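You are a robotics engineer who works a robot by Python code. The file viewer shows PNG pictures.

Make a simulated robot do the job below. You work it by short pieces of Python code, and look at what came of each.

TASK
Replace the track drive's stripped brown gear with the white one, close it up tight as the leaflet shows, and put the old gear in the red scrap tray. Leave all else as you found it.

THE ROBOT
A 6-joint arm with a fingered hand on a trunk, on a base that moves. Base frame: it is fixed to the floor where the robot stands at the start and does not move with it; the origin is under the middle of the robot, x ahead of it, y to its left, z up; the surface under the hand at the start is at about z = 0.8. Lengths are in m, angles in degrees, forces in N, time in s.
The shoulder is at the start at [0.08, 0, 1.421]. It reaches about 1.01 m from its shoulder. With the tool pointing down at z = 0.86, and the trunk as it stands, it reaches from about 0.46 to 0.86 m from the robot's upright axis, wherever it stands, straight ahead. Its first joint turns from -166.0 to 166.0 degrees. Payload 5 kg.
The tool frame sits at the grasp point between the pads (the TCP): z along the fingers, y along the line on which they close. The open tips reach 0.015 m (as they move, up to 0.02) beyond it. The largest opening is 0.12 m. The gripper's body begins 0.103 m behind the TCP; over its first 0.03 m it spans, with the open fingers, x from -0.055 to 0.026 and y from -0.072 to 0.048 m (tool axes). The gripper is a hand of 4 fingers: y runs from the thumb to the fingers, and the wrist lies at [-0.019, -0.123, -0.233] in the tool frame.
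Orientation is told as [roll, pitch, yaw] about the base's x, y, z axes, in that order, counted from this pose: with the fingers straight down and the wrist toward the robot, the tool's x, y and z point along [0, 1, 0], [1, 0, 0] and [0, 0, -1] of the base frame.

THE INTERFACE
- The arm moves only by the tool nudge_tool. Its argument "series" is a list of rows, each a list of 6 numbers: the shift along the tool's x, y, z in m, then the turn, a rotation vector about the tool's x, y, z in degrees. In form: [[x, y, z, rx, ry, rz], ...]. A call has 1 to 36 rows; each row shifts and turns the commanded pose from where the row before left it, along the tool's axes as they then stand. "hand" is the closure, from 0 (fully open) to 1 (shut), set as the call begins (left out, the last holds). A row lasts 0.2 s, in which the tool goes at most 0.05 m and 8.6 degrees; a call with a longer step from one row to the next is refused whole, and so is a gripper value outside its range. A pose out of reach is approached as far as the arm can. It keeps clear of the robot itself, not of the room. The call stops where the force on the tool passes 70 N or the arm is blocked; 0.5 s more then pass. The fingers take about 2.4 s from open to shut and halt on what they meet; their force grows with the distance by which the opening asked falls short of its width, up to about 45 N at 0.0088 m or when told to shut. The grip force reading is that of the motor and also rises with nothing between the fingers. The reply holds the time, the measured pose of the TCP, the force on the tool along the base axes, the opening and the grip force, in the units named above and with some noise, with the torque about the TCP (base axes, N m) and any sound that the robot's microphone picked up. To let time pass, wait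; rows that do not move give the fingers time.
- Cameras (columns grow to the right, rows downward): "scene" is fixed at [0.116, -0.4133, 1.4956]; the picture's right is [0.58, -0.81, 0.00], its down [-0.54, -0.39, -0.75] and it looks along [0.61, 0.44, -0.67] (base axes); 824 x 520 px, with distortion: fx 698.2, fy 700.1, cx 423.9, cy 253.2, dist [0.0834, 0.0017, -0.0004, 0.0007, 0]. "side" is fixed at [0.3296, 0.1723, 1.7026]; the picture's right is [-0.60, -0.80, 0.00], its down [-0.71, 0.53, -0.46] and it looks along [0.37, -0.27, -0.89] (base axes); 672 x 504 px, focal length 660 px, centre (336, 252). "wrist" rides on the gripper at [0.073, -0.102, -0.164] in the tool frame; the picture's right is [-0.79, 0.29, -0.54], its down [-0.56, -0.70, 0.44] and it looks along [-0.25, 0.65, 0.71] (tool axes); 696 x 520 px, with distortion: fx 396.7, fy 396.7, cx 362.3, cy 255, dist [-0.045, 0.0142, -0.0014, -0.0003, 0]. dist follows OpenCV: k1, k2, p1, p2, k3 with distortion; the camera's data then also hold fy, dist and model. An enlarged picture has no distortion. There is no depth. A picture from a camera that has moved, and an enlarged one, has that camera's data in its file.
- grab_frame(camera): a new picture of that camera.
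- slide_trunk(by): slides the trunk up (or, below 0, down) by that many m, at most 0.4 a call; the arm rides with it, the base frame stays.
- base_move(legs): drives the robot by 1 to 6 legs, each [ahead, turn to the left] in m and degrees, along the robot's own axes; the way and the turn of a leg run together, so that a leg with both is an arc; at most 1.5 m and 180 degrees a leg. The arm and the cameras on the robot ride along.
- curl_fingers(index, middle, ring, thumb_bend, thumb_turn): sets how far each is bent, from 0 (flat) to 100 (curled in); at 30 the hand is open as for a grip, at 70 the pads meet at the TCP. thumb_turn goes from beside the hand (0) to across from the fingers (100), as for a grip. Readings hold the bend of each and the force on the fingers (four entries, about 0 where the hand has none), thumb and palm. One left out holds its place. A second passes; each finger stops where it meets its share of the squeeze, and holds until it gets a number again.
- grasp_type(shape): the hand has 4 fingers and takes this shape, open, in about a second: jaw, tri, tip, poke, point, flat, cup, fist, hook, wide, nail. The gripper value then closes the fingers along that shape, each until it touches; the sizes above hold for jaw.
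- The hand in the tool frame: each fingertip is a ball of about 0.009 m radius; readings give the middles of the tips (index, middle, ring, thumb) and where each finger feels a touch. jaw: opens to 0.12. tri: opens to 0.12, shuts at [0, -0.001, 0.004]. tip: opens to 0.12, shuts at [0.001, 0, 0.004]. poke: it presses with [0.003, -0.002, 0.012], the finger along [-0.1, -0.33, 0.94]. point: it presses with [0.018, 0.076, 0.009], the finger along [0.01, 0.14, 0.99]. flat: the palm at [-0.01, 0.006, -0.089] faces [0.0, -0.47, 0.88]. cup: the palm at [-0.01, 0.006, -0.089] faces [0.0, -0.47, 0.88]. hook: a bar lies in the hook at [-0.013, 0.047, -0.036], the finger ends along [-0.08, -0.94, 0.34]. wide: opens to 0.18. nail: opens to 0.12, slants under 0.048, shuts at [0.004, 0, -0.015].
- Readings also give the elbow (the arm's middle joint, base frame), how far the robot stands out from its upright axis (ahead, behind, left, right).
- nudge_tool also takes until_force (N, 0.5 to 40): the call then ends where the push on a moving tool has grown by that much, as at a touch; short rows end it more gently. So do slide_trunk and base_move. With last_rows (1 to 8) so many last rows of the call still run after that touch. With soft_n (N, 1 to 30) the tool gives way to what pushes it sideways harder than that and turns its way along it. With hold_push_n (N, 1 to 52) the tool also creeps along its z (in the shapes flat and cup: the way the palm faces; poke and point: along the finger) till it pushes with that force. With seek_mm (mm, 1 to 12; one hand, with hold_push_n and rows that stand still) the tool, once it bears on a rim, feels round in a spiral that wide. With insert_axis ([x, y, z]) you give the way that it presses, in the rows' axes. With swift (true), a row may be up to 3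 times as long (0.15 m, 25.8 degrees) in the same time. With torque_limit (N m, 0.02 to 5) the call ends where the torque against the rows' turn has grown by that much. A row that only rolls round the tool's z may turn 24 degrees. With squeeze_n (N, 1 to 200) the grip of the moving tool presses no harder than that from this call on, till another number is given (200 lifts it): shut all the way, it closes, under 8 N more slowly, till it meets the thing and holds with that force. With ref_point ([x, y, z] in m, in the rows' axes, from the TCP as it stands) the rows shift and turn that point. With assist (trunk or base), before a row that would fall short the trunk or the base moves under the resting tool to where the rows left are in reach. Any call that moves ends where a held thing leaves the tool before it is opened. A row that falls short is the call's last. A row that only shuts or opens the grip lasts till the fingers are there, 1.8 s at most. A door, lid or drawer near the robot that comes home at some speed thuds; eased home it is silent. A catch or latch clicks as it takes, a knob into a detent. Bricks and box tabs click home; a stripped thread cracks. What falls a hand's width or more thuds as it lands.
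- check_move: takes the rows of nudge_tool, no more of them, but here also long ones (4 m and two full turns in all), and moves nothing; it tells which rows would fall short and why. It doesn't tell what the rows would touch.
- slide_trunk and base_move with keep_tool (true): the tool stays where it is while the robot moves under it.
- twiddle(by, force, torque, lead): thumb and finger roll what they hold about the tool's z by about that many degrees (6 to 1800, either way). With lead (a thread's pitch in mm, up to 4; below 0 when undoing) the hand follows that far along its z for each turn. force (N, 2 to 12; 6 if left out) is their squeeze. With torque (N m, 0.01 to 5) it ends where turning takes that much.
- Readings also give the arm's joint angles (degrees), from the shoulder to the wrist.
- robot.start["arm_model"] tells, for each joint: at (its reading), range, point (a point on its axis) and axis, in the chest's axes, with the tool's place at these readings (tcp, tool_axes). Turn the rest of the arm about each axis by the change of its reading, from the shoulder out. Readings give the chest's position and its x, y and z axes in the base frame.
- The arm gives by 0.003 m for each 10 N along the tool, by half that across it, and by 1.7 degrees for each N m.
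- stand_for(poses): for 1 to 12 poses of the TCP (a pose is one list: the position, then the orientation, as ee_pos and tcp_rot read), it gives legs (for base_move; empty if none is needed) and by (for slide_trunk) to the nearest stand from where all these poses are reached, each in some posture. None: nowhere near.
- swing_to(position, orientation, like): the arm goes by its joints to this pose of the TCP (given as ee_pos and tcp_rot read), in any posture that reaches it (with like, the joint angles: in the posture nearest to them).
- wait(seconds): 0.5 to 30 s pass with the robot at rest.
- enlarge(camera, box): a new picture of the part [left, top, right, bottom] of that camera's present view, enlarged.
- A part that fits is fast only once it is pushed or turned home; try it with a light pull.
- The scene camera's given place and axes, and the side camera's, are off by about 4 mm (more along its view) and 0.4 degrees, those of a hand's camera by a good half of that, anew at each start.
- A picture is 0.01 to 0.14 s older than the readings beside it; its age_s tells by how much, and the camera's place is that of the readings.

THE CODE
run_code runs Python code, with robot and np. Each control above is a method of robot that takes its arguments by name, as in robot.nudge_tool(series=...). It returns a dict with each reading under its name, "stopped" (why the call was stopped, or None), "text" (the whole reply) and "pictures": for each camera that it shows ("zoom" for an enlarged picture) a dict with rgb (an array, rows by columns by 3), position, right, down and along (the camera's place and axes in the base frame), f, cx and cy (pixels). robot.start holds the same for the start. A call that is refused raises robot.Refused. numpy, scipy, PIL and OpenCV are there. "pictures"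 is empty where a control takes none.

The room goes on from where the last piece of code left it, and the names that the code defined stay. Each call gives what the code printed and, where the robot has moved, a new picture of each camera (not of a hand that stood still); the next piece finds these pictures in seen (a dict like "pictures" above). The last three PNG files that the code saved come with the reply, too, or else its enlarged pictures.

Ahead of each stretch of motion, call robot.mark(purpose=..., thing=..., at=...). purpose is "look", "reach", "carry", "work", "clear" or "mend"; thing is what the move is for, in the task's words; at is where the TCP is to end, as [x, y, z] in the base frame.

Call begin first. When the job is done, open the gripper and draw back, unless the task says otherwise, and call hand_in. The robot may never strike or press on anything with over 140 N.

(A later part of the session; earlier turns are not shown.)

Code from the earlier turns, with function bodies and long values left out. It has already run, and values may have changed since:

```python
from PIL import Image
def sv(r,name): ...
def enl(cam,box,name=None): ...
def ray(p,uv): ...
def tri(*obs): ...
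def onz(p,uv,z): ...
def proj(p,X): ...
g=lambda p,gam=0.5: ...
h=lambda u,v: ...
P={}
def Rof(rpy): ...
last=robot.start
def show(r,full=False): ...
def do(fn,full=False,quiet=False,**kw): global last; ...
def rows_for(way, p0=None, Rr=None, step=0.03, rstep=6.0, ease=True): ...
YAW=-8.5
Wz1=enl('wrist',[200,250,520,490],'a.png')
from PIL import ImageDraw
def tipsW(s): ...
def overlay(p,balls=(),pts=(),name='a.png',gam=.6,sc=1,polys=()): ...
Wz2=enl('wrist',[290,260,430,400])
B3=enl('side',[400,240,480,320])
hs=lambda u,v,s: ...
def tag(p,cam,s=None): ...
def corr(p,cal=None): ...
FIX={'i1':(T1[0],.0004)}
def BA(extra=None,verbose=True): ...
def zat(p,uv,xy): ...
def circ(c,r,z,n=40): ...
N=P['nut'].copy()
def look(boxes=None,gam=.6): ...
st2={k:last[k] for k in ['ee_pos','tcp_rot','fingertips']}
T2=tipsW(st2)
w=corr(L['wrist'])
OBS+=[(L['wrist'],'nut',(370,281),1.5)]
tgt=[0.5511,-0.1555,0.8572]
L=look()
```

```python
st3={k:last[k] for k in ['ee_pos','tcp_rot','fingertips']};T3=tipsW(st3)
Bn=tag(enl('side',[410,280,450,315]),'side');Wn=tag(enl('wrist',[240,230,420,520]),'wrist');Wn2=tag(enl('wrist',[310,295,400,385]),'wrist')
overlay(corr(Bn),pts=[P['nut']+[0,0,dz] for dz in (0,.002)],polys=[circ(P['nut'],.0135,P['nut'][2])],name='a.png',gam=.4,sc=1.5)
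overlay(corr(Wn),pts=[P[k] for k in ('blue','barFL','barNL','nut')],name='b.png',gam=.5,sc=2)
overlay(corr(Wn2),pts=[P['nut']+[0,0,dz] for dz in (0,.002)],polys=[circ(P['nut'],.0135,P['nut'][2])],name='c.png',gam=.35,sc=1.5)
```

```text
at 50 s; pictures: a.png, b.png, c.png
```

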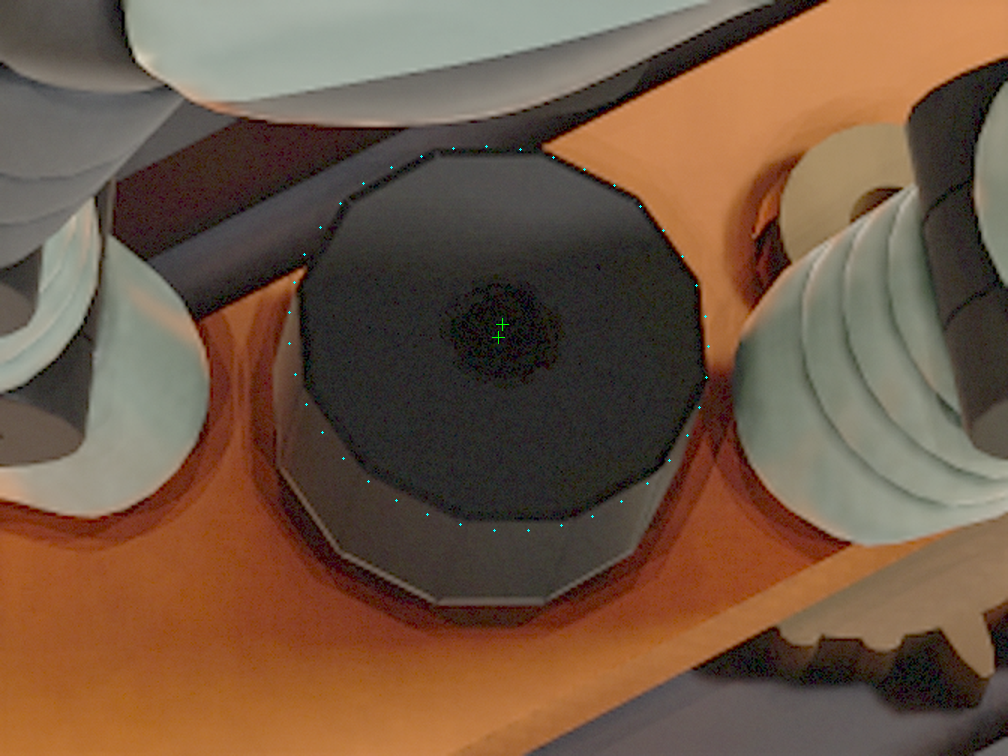

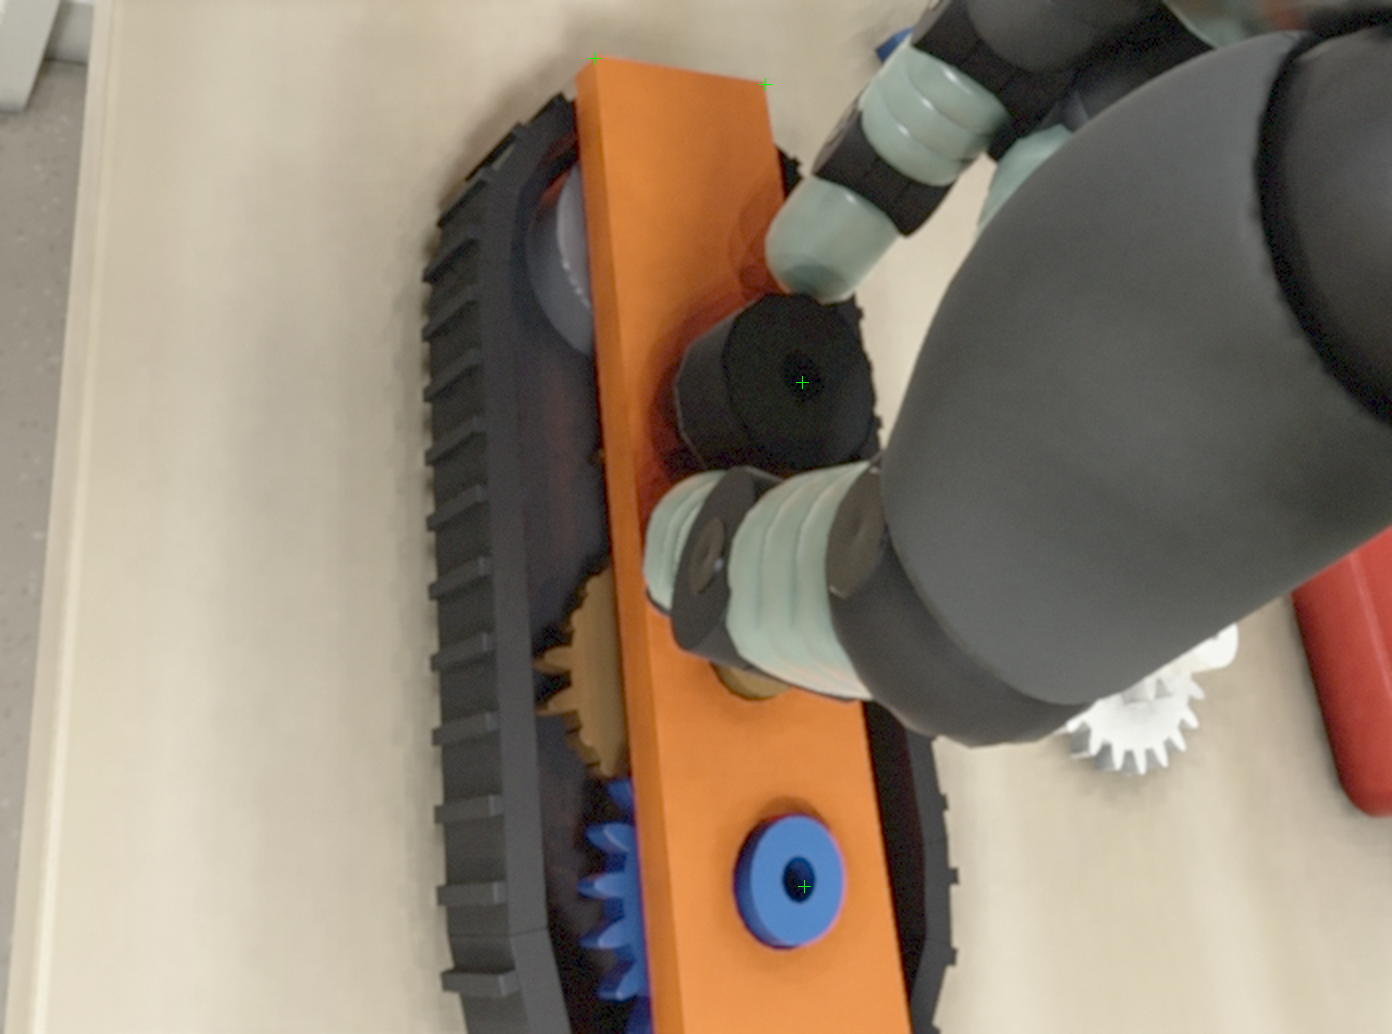

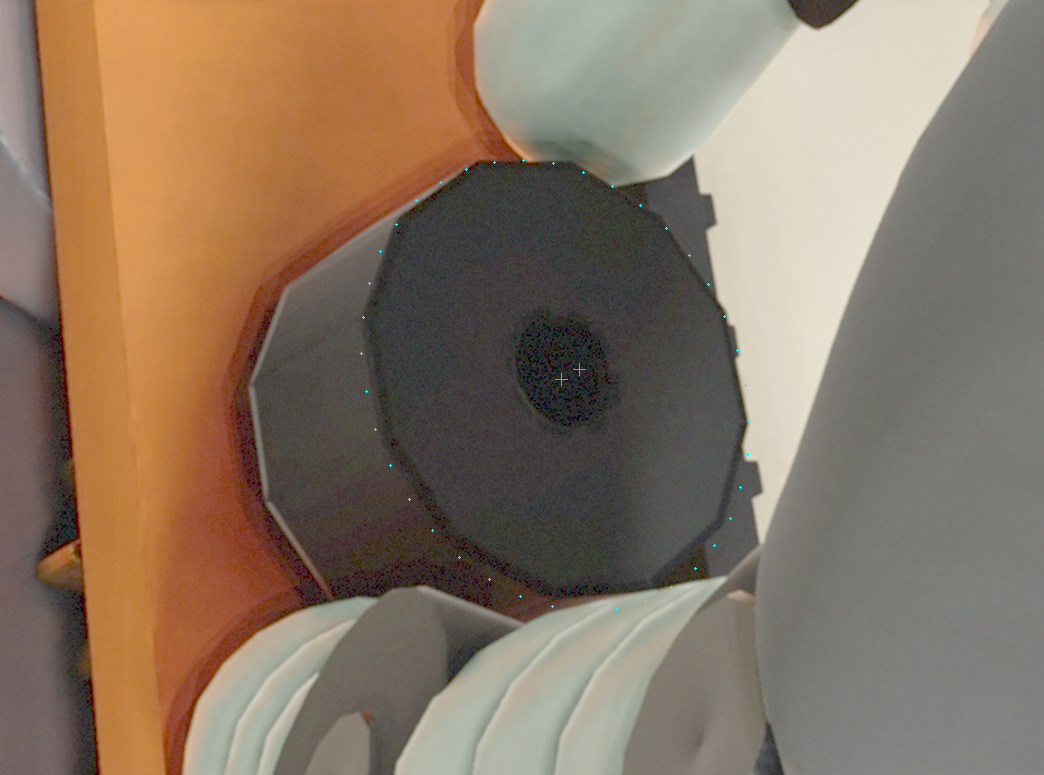

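```python
OBS+=[(Wn,'barNL',hs(594,56,2),1.),(Wn,'barFL',hs(765,82,2),1.),(Wn,'blue',hs(800,878,2),1.)]
P['nut2']=P['nut'].copy()
OBS+=[(Bn,'nut2',hs(503,335.5,1.5),1.5),(Wn2,'nut2',hs(560,375,1.5),2.5)]
FIX['i2']=(T2[0],.0004);P['i2']=T2[0];OBS+=[(L['wrist'] if False else OBS[25][0],'i2',hs(566,203,1.5),3)] if False else []
del FIX['i2']
BA()
print(P['nut2']-P['nut'])
```

```text
cost 34.305819655354746 39
{'scene': (array([-0.6463, -0.6315, -2.9094]), array([-0.0147, -0.1804, -0.0491])), 'side': (array([ 0.4326, -1.3624,  1.7955]), array([ 0.1184,  0.0202, -0.0675])), 'wrist': (array([0.4057, 0.3337, 1.0757]), array([-0.0242, -0.0252,  0.1288]))}
barFL [ 0.5764 -0.0965  0.8392] [0.493  0.4947 1.0051]
barFR [ 0.5535 -0.2546  0.8391] [0.5471 0.6196 1.0187]
barNL [ 0.5427 -0.0916  0.8391] [0.4857 0.4993 0.9988]
barNR [ 0.5201 -0.2496  0.8392] [0.5505 0.6158 1.0153]
blue [ 0.5418 -0.2175  0.8435] [0.517  0.5223 1.0431]
brown [ 0.5462 -0.1873  0.8434] [0.4969 0.4903 1.0442]
i1 [ 0.584  -0.1613  0.892 ] [0.3546 0.3571 0.3934]
nut [ 0.5506 -0.1549  0.8607] [0.4517 0.4568 0.9798]
nut2 [ 0.5507 -0.1552  0.8606] [0.464  0.4452 1.0108]
white [ 0.6534 -0.2079  0.8295] [0.6776 0.5761 1.1623]
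[('wrist', 'barFL', [-1.9, 0.7]), ('wrist', 'barNL', [2.4, -3.3])]
[ 0.     -0.0003 -0.0001]
at 50 s; pictures: none, as the robot has not moved
```

```python
def avg(cam,box,n=6):
    ps=[enl(cam,box) for i in range(n)];p=dict(ps[0]);p['rgb']=np.mean([q['rgb'].astype(float) for q in ps],0);return tag(p,cam)
B3n=avg('side',[400,240,480,320])
def crop(p,b,s=4,gam=.4): return Image.fromarray(g(p,gam)).crop(b).resize(((b[2]-b[0])*s,(b[3]-b[1])*s),Image.BICUBIC)
b=(190,280,350,445)
im=Image.new('RGB',(1280,660));im.paste(crop(B3,b),(0,0));im.paste(crop(B3n,b),(640,0))
d=ImageDraw.Draw(im)
for y in range(0,660,40): d.line([0,y,1280,y],fill=(0,120,0))
im.save('a.png')
```

```text
at 50 s; pictures: a.png
```

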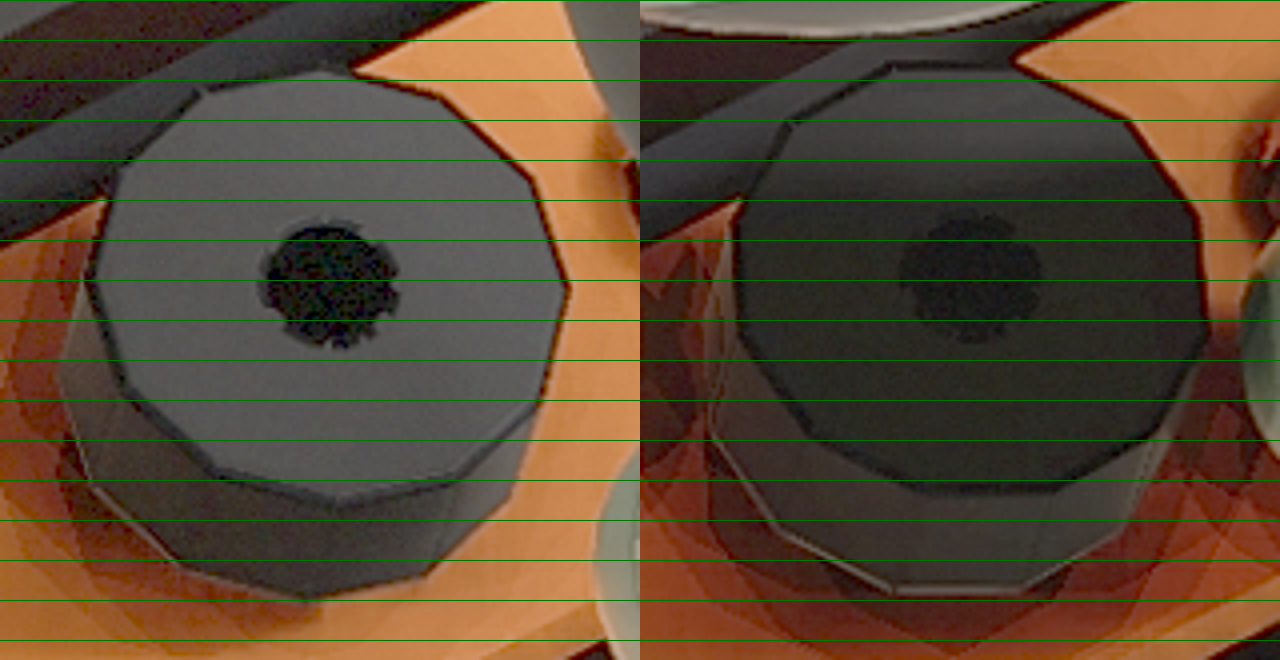

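```python
import time; t0=time.time()
robot.mark(purpose='work',thing='black thumb nut',at=[0.5507,-0.155,0.863])
r=do('twiddle',by=-1080,lead=-1.0,force=8,full=True)
print(time.time()-t0)
L=look()
```

```text
stopped=None | time_s=115.3 | ee_pos=[0.5515, -0.153, 0.8627] | tcp_rot=[-1.2, -0.1, 71.6] | force=[-0.5, -0.1, 0.7] | wrist_torque=[-0.02, 0.01, 0.02] | gripper_width=0.0259 | finger_force=0.0
time_s: 115.3
ee_pos: [0.5515, -0.153, 0.8627]
tcp_rot: [-1.2, -0.1, 71.6]
force: [-0.5, -0.1, 0.7]
mean force: [-0.25, -0.02, -0.12]
wrist_torque: [-0.02, 0.01, 0.02]
gripper_width: 0.0259
finger_force: 0.0
shape: tip
bend: [59.0, 93.0, 95.0, 61.0, 100.0]
finger forces: [0.0, 0.1, 0.1, 0.0, 0.1, 0.1]
fingertips: [[0.0005, 0.0241, 0.005], [-0.0115, -0.005, -0.0555], [-0.0332, -0.0086, -0.066], [-0.0007, -0.0255, 0.0039]]
joint angles: [31.6, 21.4, 0.0, 81.6, 38.3, -107.3, -93.3]
elbow: [0.2376, -0.0971, 1.0548]
trunk travel left (down, up): [-0.7, 0.14]
robot x, y, heading: [0.0018, 0.001, -0.0]
stands out: [0.615, 0.296, 0.338, 0.34]
chest position: [0.0001, -0.0007, 1.4194]
chest axes: [[1.0, 0.0, -0.0001], [0.0, 1.0, 0.0001], [0.0001, -0.0001, 1.0]]
fingers rolled: -500.0
strokes: 6
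88.8896095752716
at 115 s; pictures: scene, wrist, side, a.png, b.png, c.png
```

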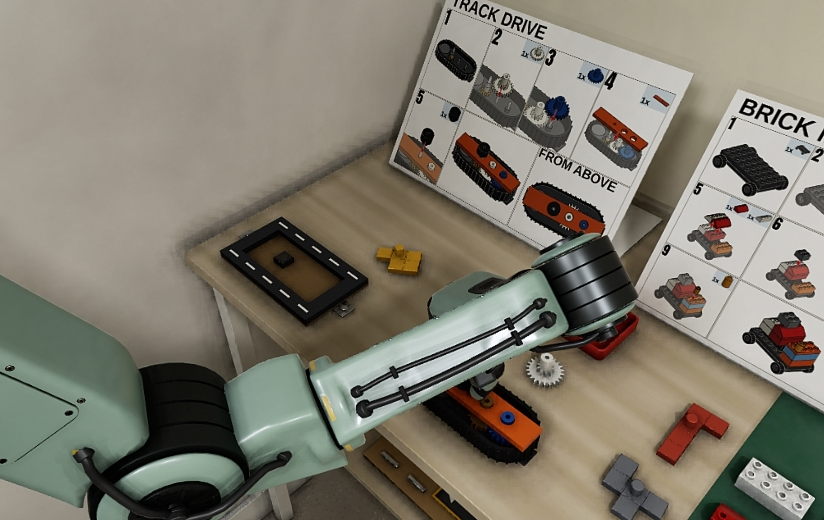

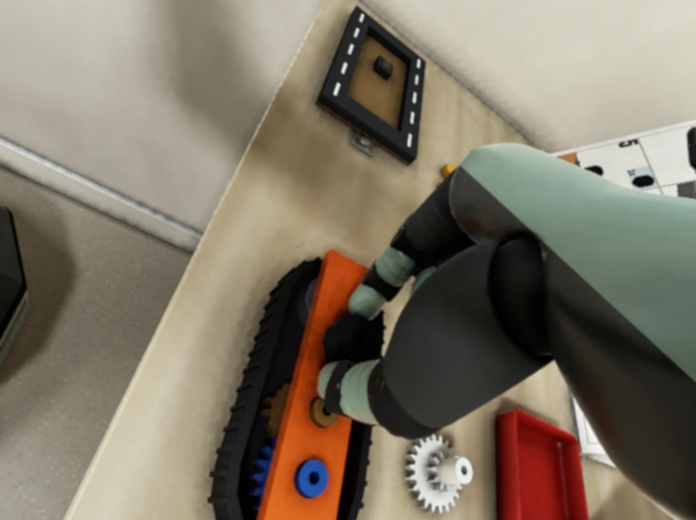

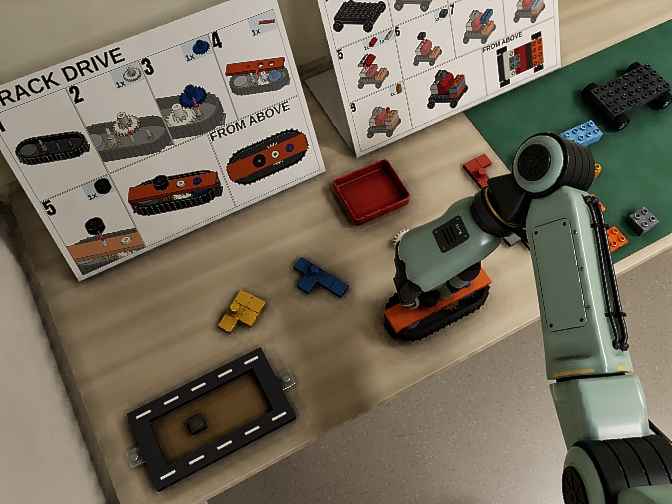

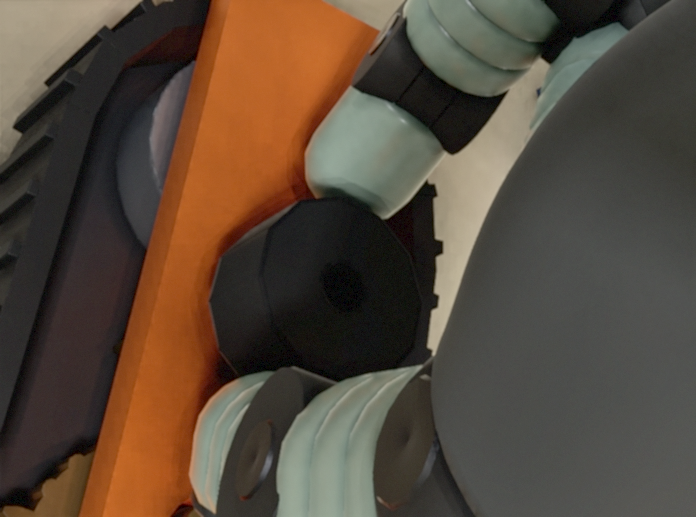

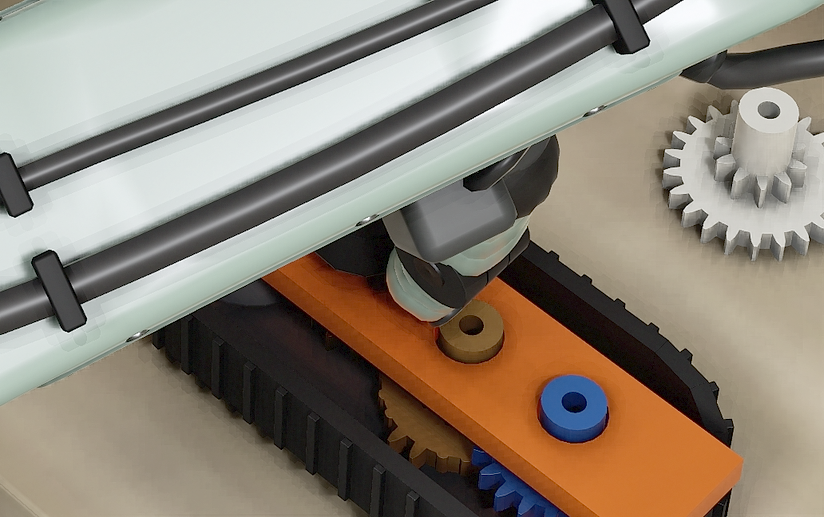

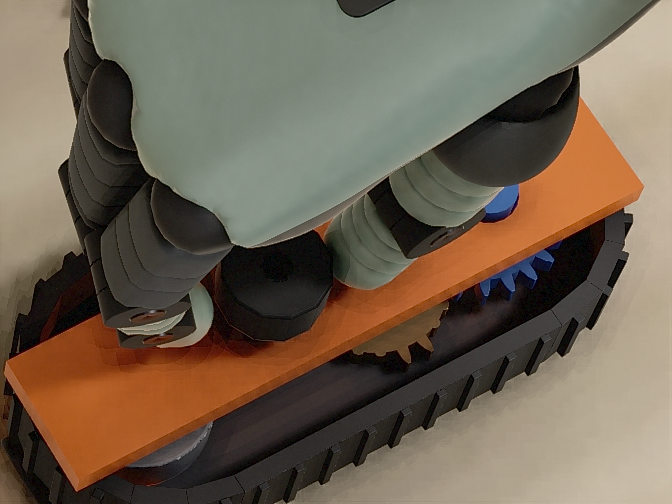

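```python
st4={k:last[k] for k in ['ee_pos','tcp_rot','fingertips']}
B3m=avg('side',[400,240,480,320])
im=Image.new('RGB',(1280,660));im.paste(crop(B3n,b),(0,0));im.paste(crop(B3m,b),(640,0))
d=ImageDraw.Draw(im)
for y in range(0,660,40): d.line([0,y,1280,y],fill=(0,120,0))
im.save('a.png')
Wm=avg('wrist',[280,400,490,520],2);Wm2=avg('wrist',[310,295,400,385])
overlay(corr(Wm),pts=[P[k] for k in ('blue','brown','white')],name='b.png',gam=.8,sc=2)
overlay(corr(Wm2),pts=[P['nut']+[0,0,dz] for dz in (0,.002)],polys=[circ(P['nut'],.0135,P['nut'][2])],name='c.png',gam=.35,sc=1.5)
```

```text
at 115 s; pictures: a.png, b.png, c.png
```

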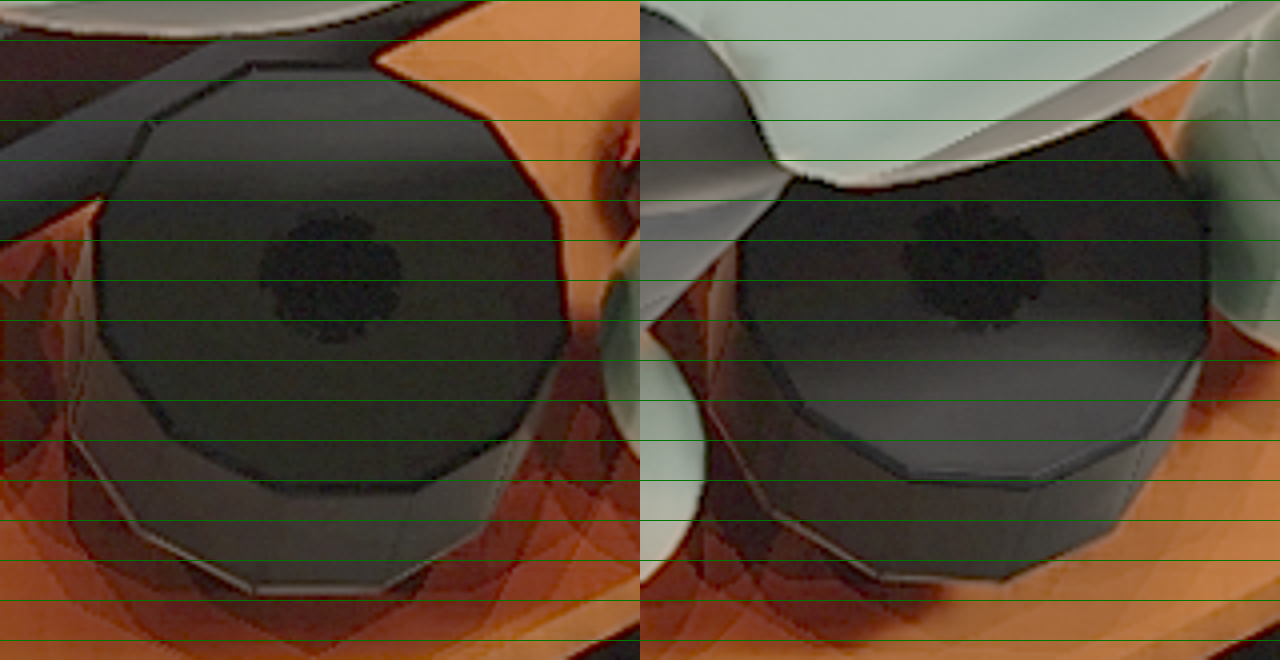

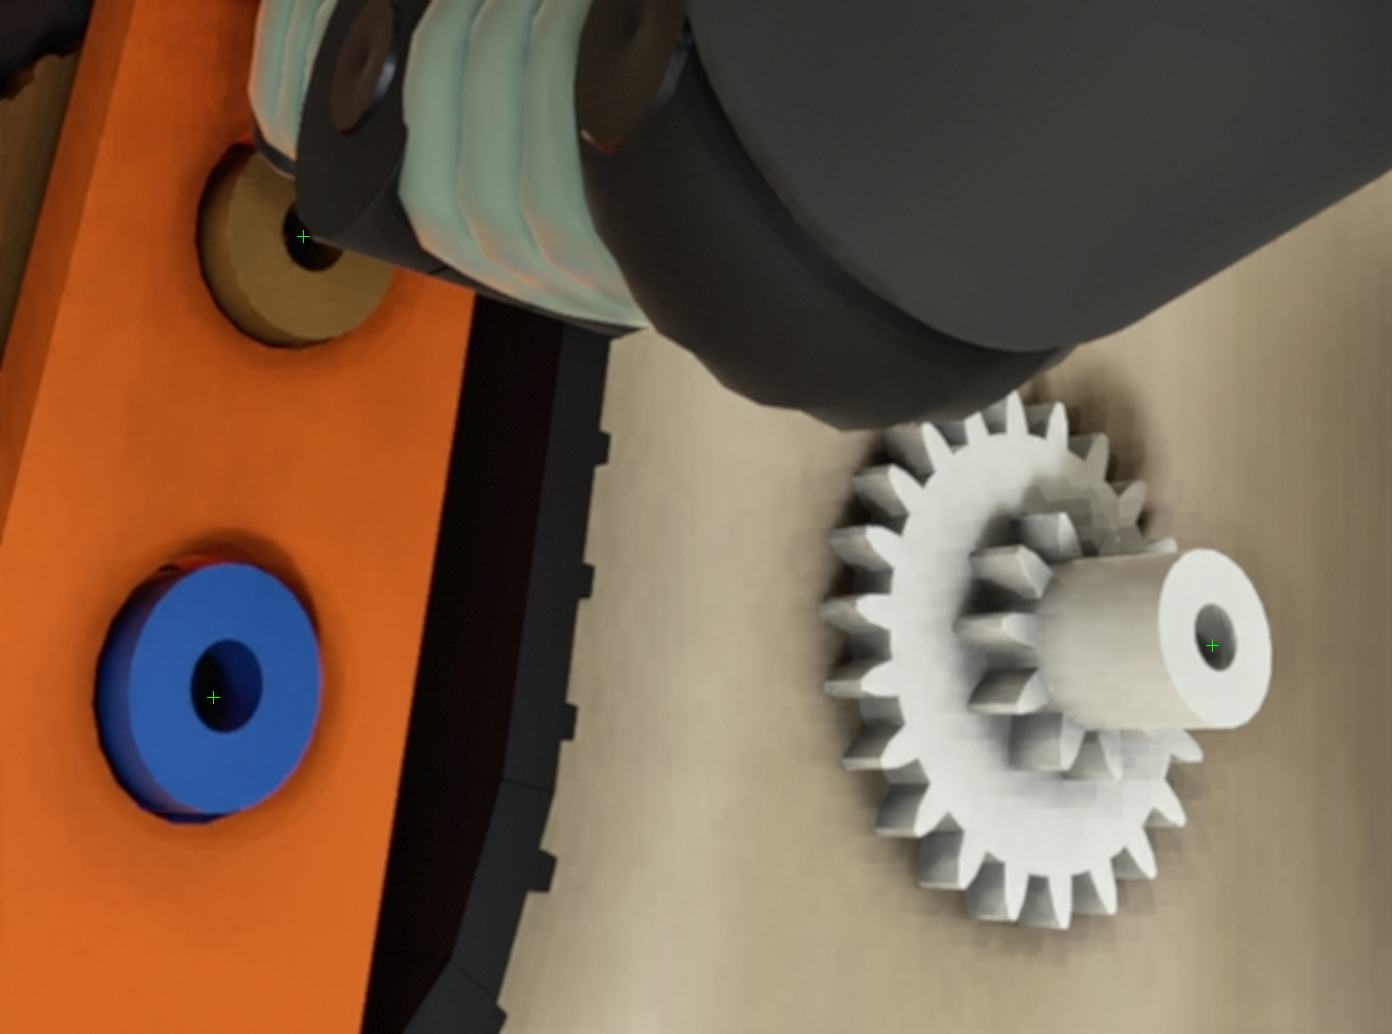

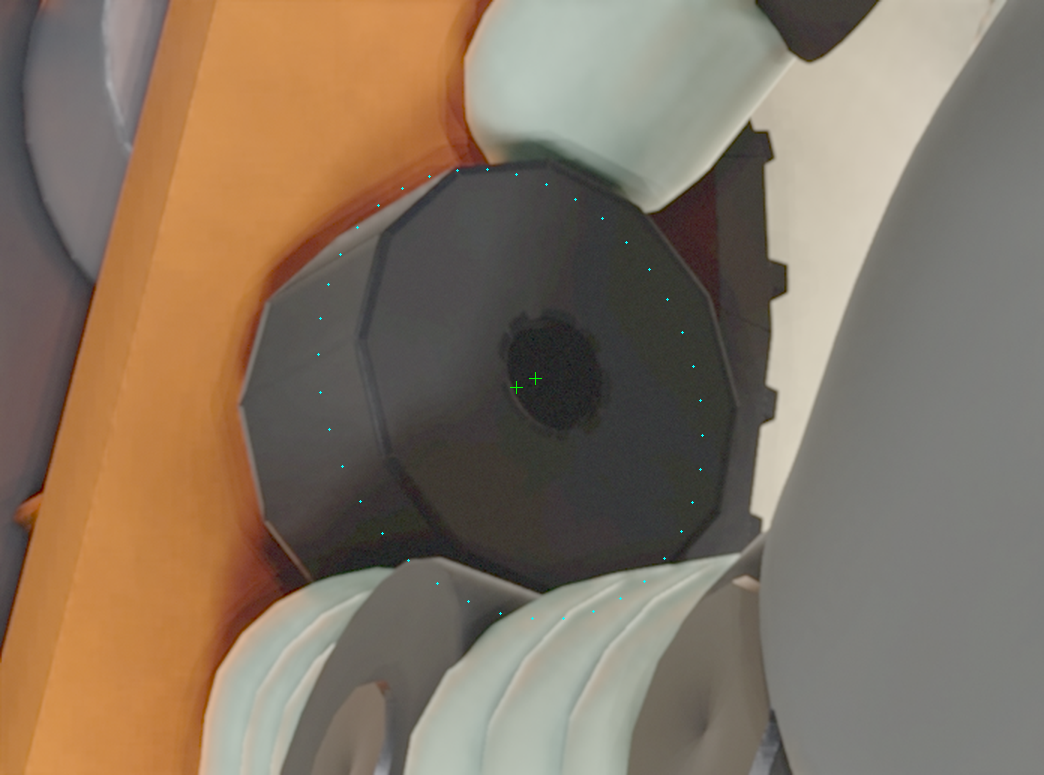

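```python
robot.mark(purpose='work',thing='black thumb nut',at=[0.5507,-0.155,0.865])
r=do('twiddle',by=-1800,lead=-1.0,force=8,full=True)
B3o=avg('side',[400,240,480,320])
im=Image.new('RGB',(1280,660));im.paste(crop(B3m,b),(0,0));im.paste(crop(B3o,b),(640,0))
d=ImageDraw.Draw(im)
for y in range(0,660,40): d.line([0,y,1280,y],fill=(0,120,0))
im.save('a.png')
Wm2=avg('wrist',[300,285,410,395])
overlay(corr(Wm2),pts=[P['nut']+[0,0,dz] for dz in (0,.002,.004,.006)],name='c.png',gam=.35,sc=1.)
```

```text
stopped=None | time_s=191.1 | ee_pos=[0.5507, -0.155, 0.8633] | tcp_rot=[-1.0, -2.0, 6.4] | force=[0.2, -1.1, 0.3] | wrist_torque=[-0.01, 0.04, 0.04] | gripper_width=0.0278 | finger_force=0.2
time_s: 191.1
ee_pos: [0.5507, -0.155, 0.8633]
tcp_rot: [-1.0, -2.0, 6.4]
force: [0.2, -1.1, 0.3]
mean force: [-0.25, 0.0, 0.13]
wrist_torque: [-0.01, 0.04, 0.04]
gripper_width: 0.0278
finger_force: 0.2
shape: tip
bend: [59.0, 94.0, 95.0, 60.0, 100.0]
finger forces: [0.0, 0.0, 0.0, 0.1, 0.0, 0.0]
fingertips: [[0.0005, 0.0241, 0.005], [-0.0114, -0.0052, -0.0568], [-0.0332, -0.0086, -0.066], [-0.0008, -0.0252, 0.0044]]
joint angles: [28.2, 2.4, 0.0, 106.8, 20.8, -76.2, -33.9]
elbow: [0.1273, -0.025, 1.0178]
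trunk travel left (down, up): [-0.7, 0.14]
robot x, y, heading: [0.0018, 0.001, -0.0]
stands out: [0.603, 0.296, 0.338, 0.338]
chest position: [0.0, -0.0007, 1.4194]
chest axes: [[1.0, 0.0, 0.0], [0.0, 1.0, 0.0001], [0.0, -0.0001, 1.0]]
fingers rolled: -416.0
strokes: 7
at 191 s; pictures: scene, wrist, side, a.png, c.png
```

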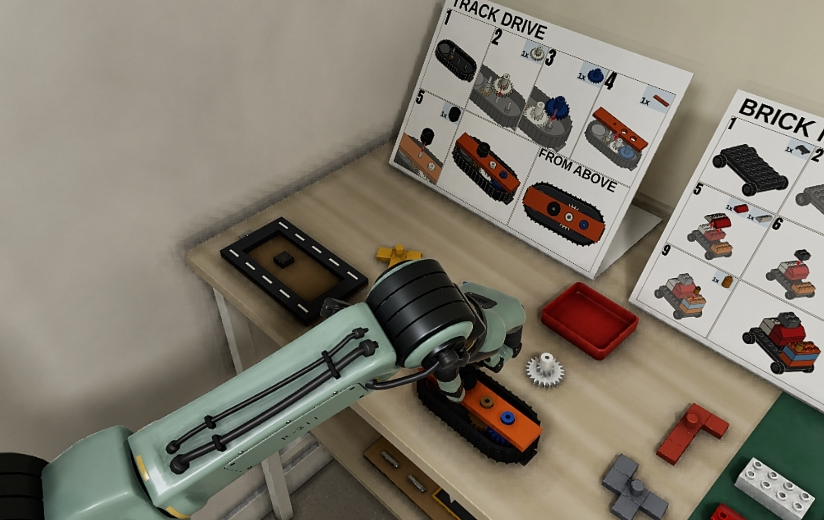

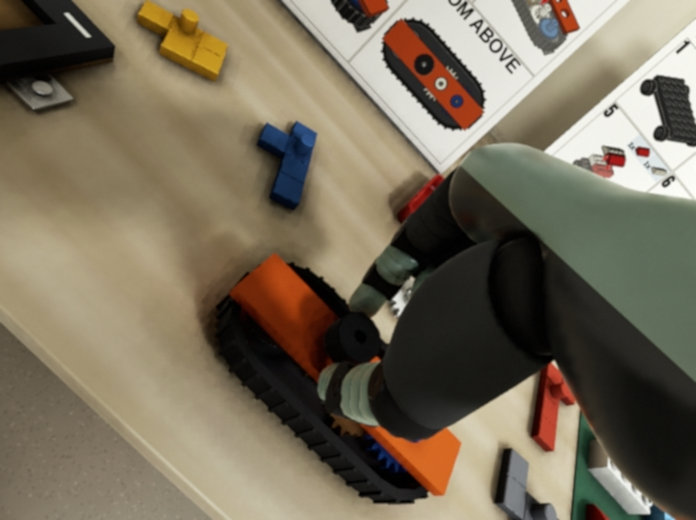

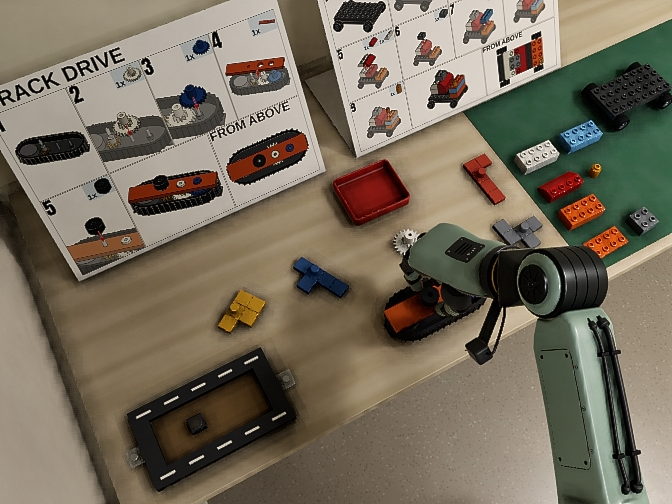

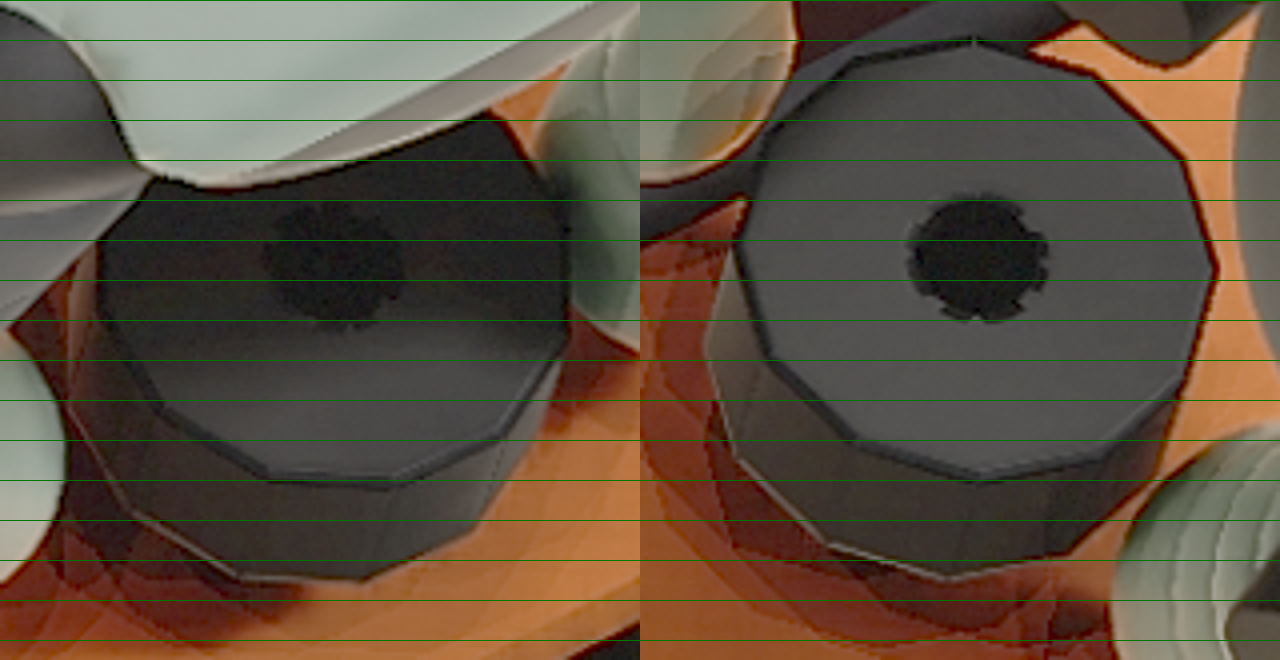

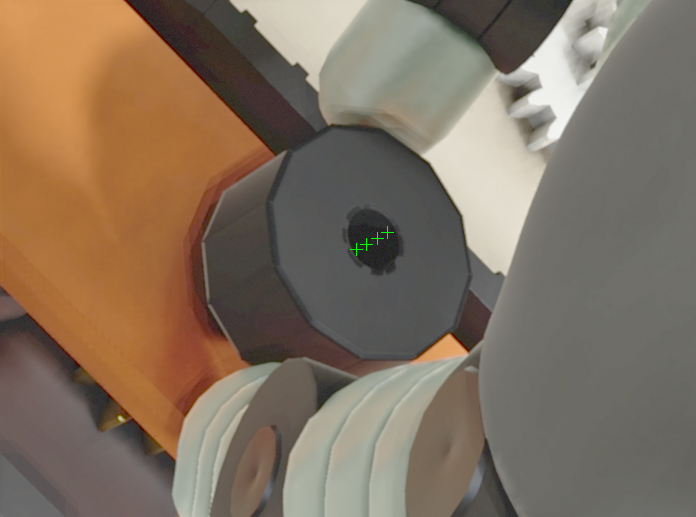

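```python
NX=np.array([0.5507,-0.1550])
Y0,Y1=-85.,65.
rows=rows_for([([NX[0],NX[1],0.8623],[0,0,Y0])],rstep=8.)
print(len(rows),robot.check_move(series=rows+[[0,0,0,0,0,-15]]*10)['text'])
robot.mark(purpose='work',thing='black thumb nut',at=[0.5507,-0.155,0.863])
r=do('nudge_tool',series=rows,hand=0.69)
r=do('nudge_tool',series=[[0]*6],hand=1,squeeze_n=8,full=True)
```

```text
12 every row is in reach
fingertips at the last pose, as now bent (base frame): [[0.56, -0.132, 0.855], [0.56, -0.164, 0.918], [0.578, -0.176, 0.926], [0.541, -0.178, 0.857]]
stopped=None | time_s=193.9 | ee_pos=[0.5517, -0.1554, 0.8602] | tcp_rot=[-0.1, -0.3, -85.1] | force=[1.4, 0.0, -0.7] | wrist_torque=[-0.06, 0.03, 0.02] | gripper_width=0.0327 | finger_force=0.0
stopped=None | time_s=195.2 | ee_pos=[0.5515, -0.1558, 0.8603] | tcp_rot=[-0.3, -0.3, -85.0] | force=[0.1, -1.7, -0.5] | wrist_torque=[-0.02, -0.01, -0.02] | gripper_width=0.0195 | finger_force=8.2
time_s: 195.2
ee_pos: [0.5515, -0.1558, 0.8603]
tcp_rot: [-0.3, -0.3, -85.0]
force: [0.1, -1.7, -0.5]
mean force: [0.04, -0.47, 0.09]
wrist_torque: [-0.02, -0.01, -0.02]
gripper_width: 0.0195
finger_force: 8.2
shape: tip
bend: [63.0, 96.0, 98.0, 62.0, 100.0]
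finger forces: [7.4, 0.0, 0.0, 0.0, 6.2, 0.0]
fingertips: [[0.0025, 0.0174, 0.0055], [-0.0122, -0.0038, -0.0612], [-0.0328, -0.0085, -0.0715], [0.0001, -0.0212, 0.0031]]
touch: [[0.0014, 0.0119, 0.0049], -, -, [0.0002, -0.0143, 0.0024]]
joint angles: [4.3, 9.8, 0.0, 97.9, -37.3, -98.7, 71.8]
elbow: [0.1881, -0.01, 1.0245]
joints allow a turn about the tool's z of: [30.0, -170.0]
trunk travel left (down, up): [-0.7, 0.14]
robot x, y, heading: [0.0018, 0.001, -0.0]
stands out: [0.631, 0.296, 0.338, 0.338]
chest position: [0.0, -0.0008, 1.4194]
chest axes: [[1.0, -0.0001, 0.0], [0.0001, 1.0, 0.0001], [0.0, -0.0001, 1.0]]
at 195 s; pictures: scene, wrist, side
```

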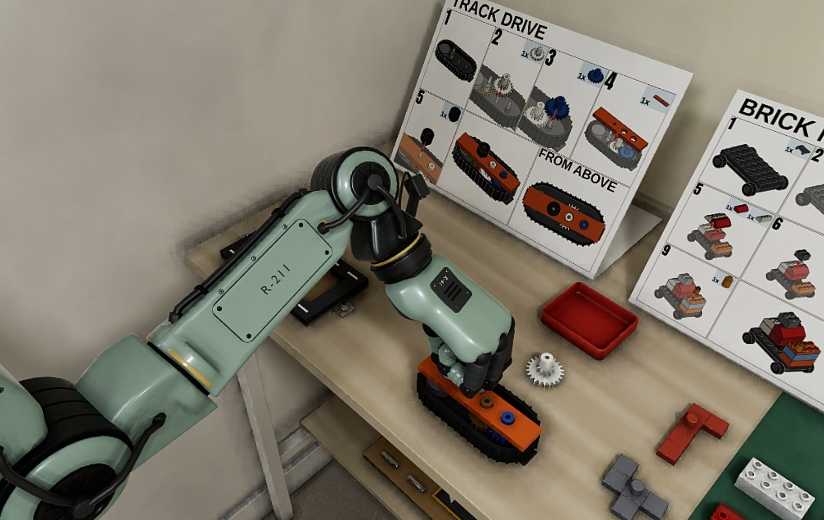

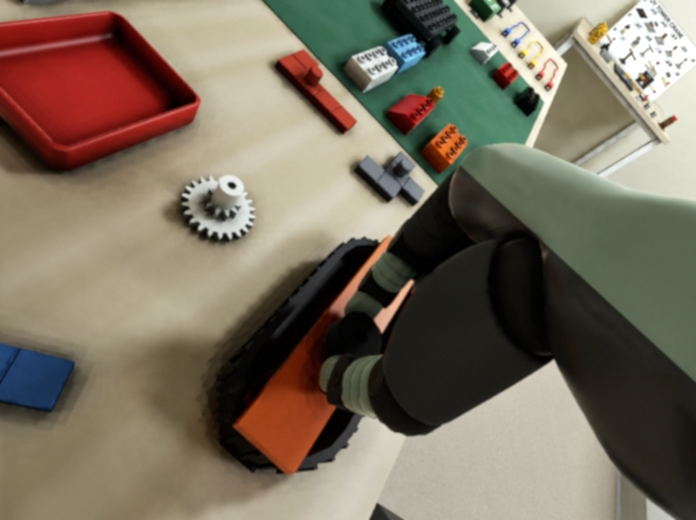

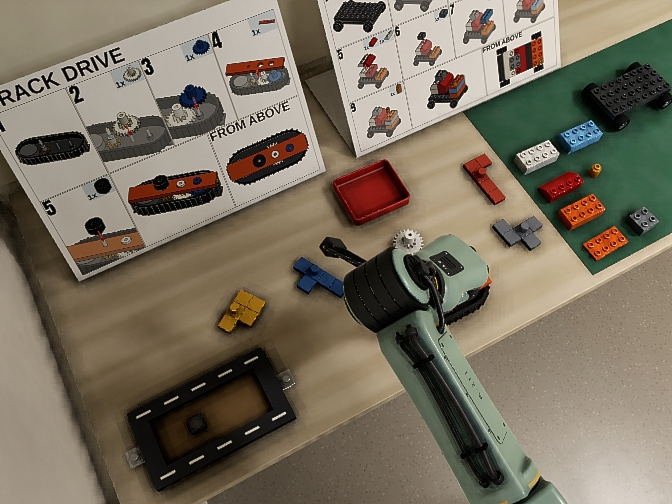

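```python
st5={k:last[k] for k in ['ee_pos','tcp_rot','fingertips']}
W5a=avg('wrist',[160,160,300,265],2);W5b=avg('wrist',[200,380,360,500],2)
overlay(corr(W5a),pts=[P['white']],name='a.png',gam=1,sc=1.5)
overlay(corr(W5b),pts=[P['barFL'],P['barNL']],name='b.png',gam=.7,sc=1.5)
def mf(r):
    for ln in r['text'].split('\n'):
        if ln.startswith('mean force'): return np.array(eval(ln.split(':',1)[1]))
    return None
n=12
rows=[[0,0,-0.00042/n,0,0,-150/n]]*n
r=do('nudge_tool',series=rows+[[0]*6]*2);print(mf(r))
r=do('nudge_tool',series=[[0,0,-.0012,0,0,0]]+[[0]*6]*3,full=True)
```

```text
stopped=None | time_s=198.2 | ee_pos=[0.5526, -0.1538, 0.8608] | tcp_rot=[0.3, -0.1, 65.3] | force=[3.4, 1.2, 0.2] | wrist_torque=[0.02, 0.0, -0.05] | gripper_width=0.0185 | finger_force=8.3
[2.04 2.08 0.25]
stopped=None | time_s=199.1 | ee_pos=[0.5527, -0.1538, 0.8611] | tcp_rot=[0.4, -0.1, 65.2] | force=[3.1, 1.0, -1.3] | wrist_torque=[0.0, -0.03, 0.02] | gripper_width=0.0185 | finger_force=7.9
time_s: 199.1
ee_pos: [0.5527, -0.1538, 0.8611]
tcp_rot: [0.4, -0.1, 65.2]
force: [3.1, 1.0, -1.3]
mean force: [2.87, 1.63, -1.2]
wrist_torque: [0.0, -0.03, 0.02]
gripper_width: 0.0185
finger_force: 7.9
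shape: tip
bend: [62.0, 100.0, 100.0, 63.0, 100.0]
finger forces: [8.1, 0.0, 0.0, 0.0, 5.9, 0.0]
fingertips: [[0.0025, 0.0174, 0.0055], [-0.01, -0.0026, -0.0696], [-0.034, -0.0048, -0.0773], [0.0022, -0.0203, 0.003]]
touch: [[0.0009, 0.0121, 0.0046], -, -, [0.0017, -0.0133, 0.0031]]
joint angles: [32.1, 20.3, 0.0, 83.1, 38.3, -105.4, -87.3]
elbow: [0.2302, -0.0901, 1.0542]
joints allow a turn about the tool's z of: [180.0, -20.0]
trunk travel left (down, up): [-0.7, 0.14]
robot x, y, heading: [0.0018, 0.001, -0.0]
stands out: [0.62, 0.296, 0.338, 0.34]
chest position: [-0.0001, -0.0003, 1.4216]
chest axes: [[1.0, 0.0, -0.0005], [0.0, 1.0, 0.0], [0.0005, 0.0, 1.0]]
at 199 s; pictures: scene, wrist, side, a.png, b.png
```

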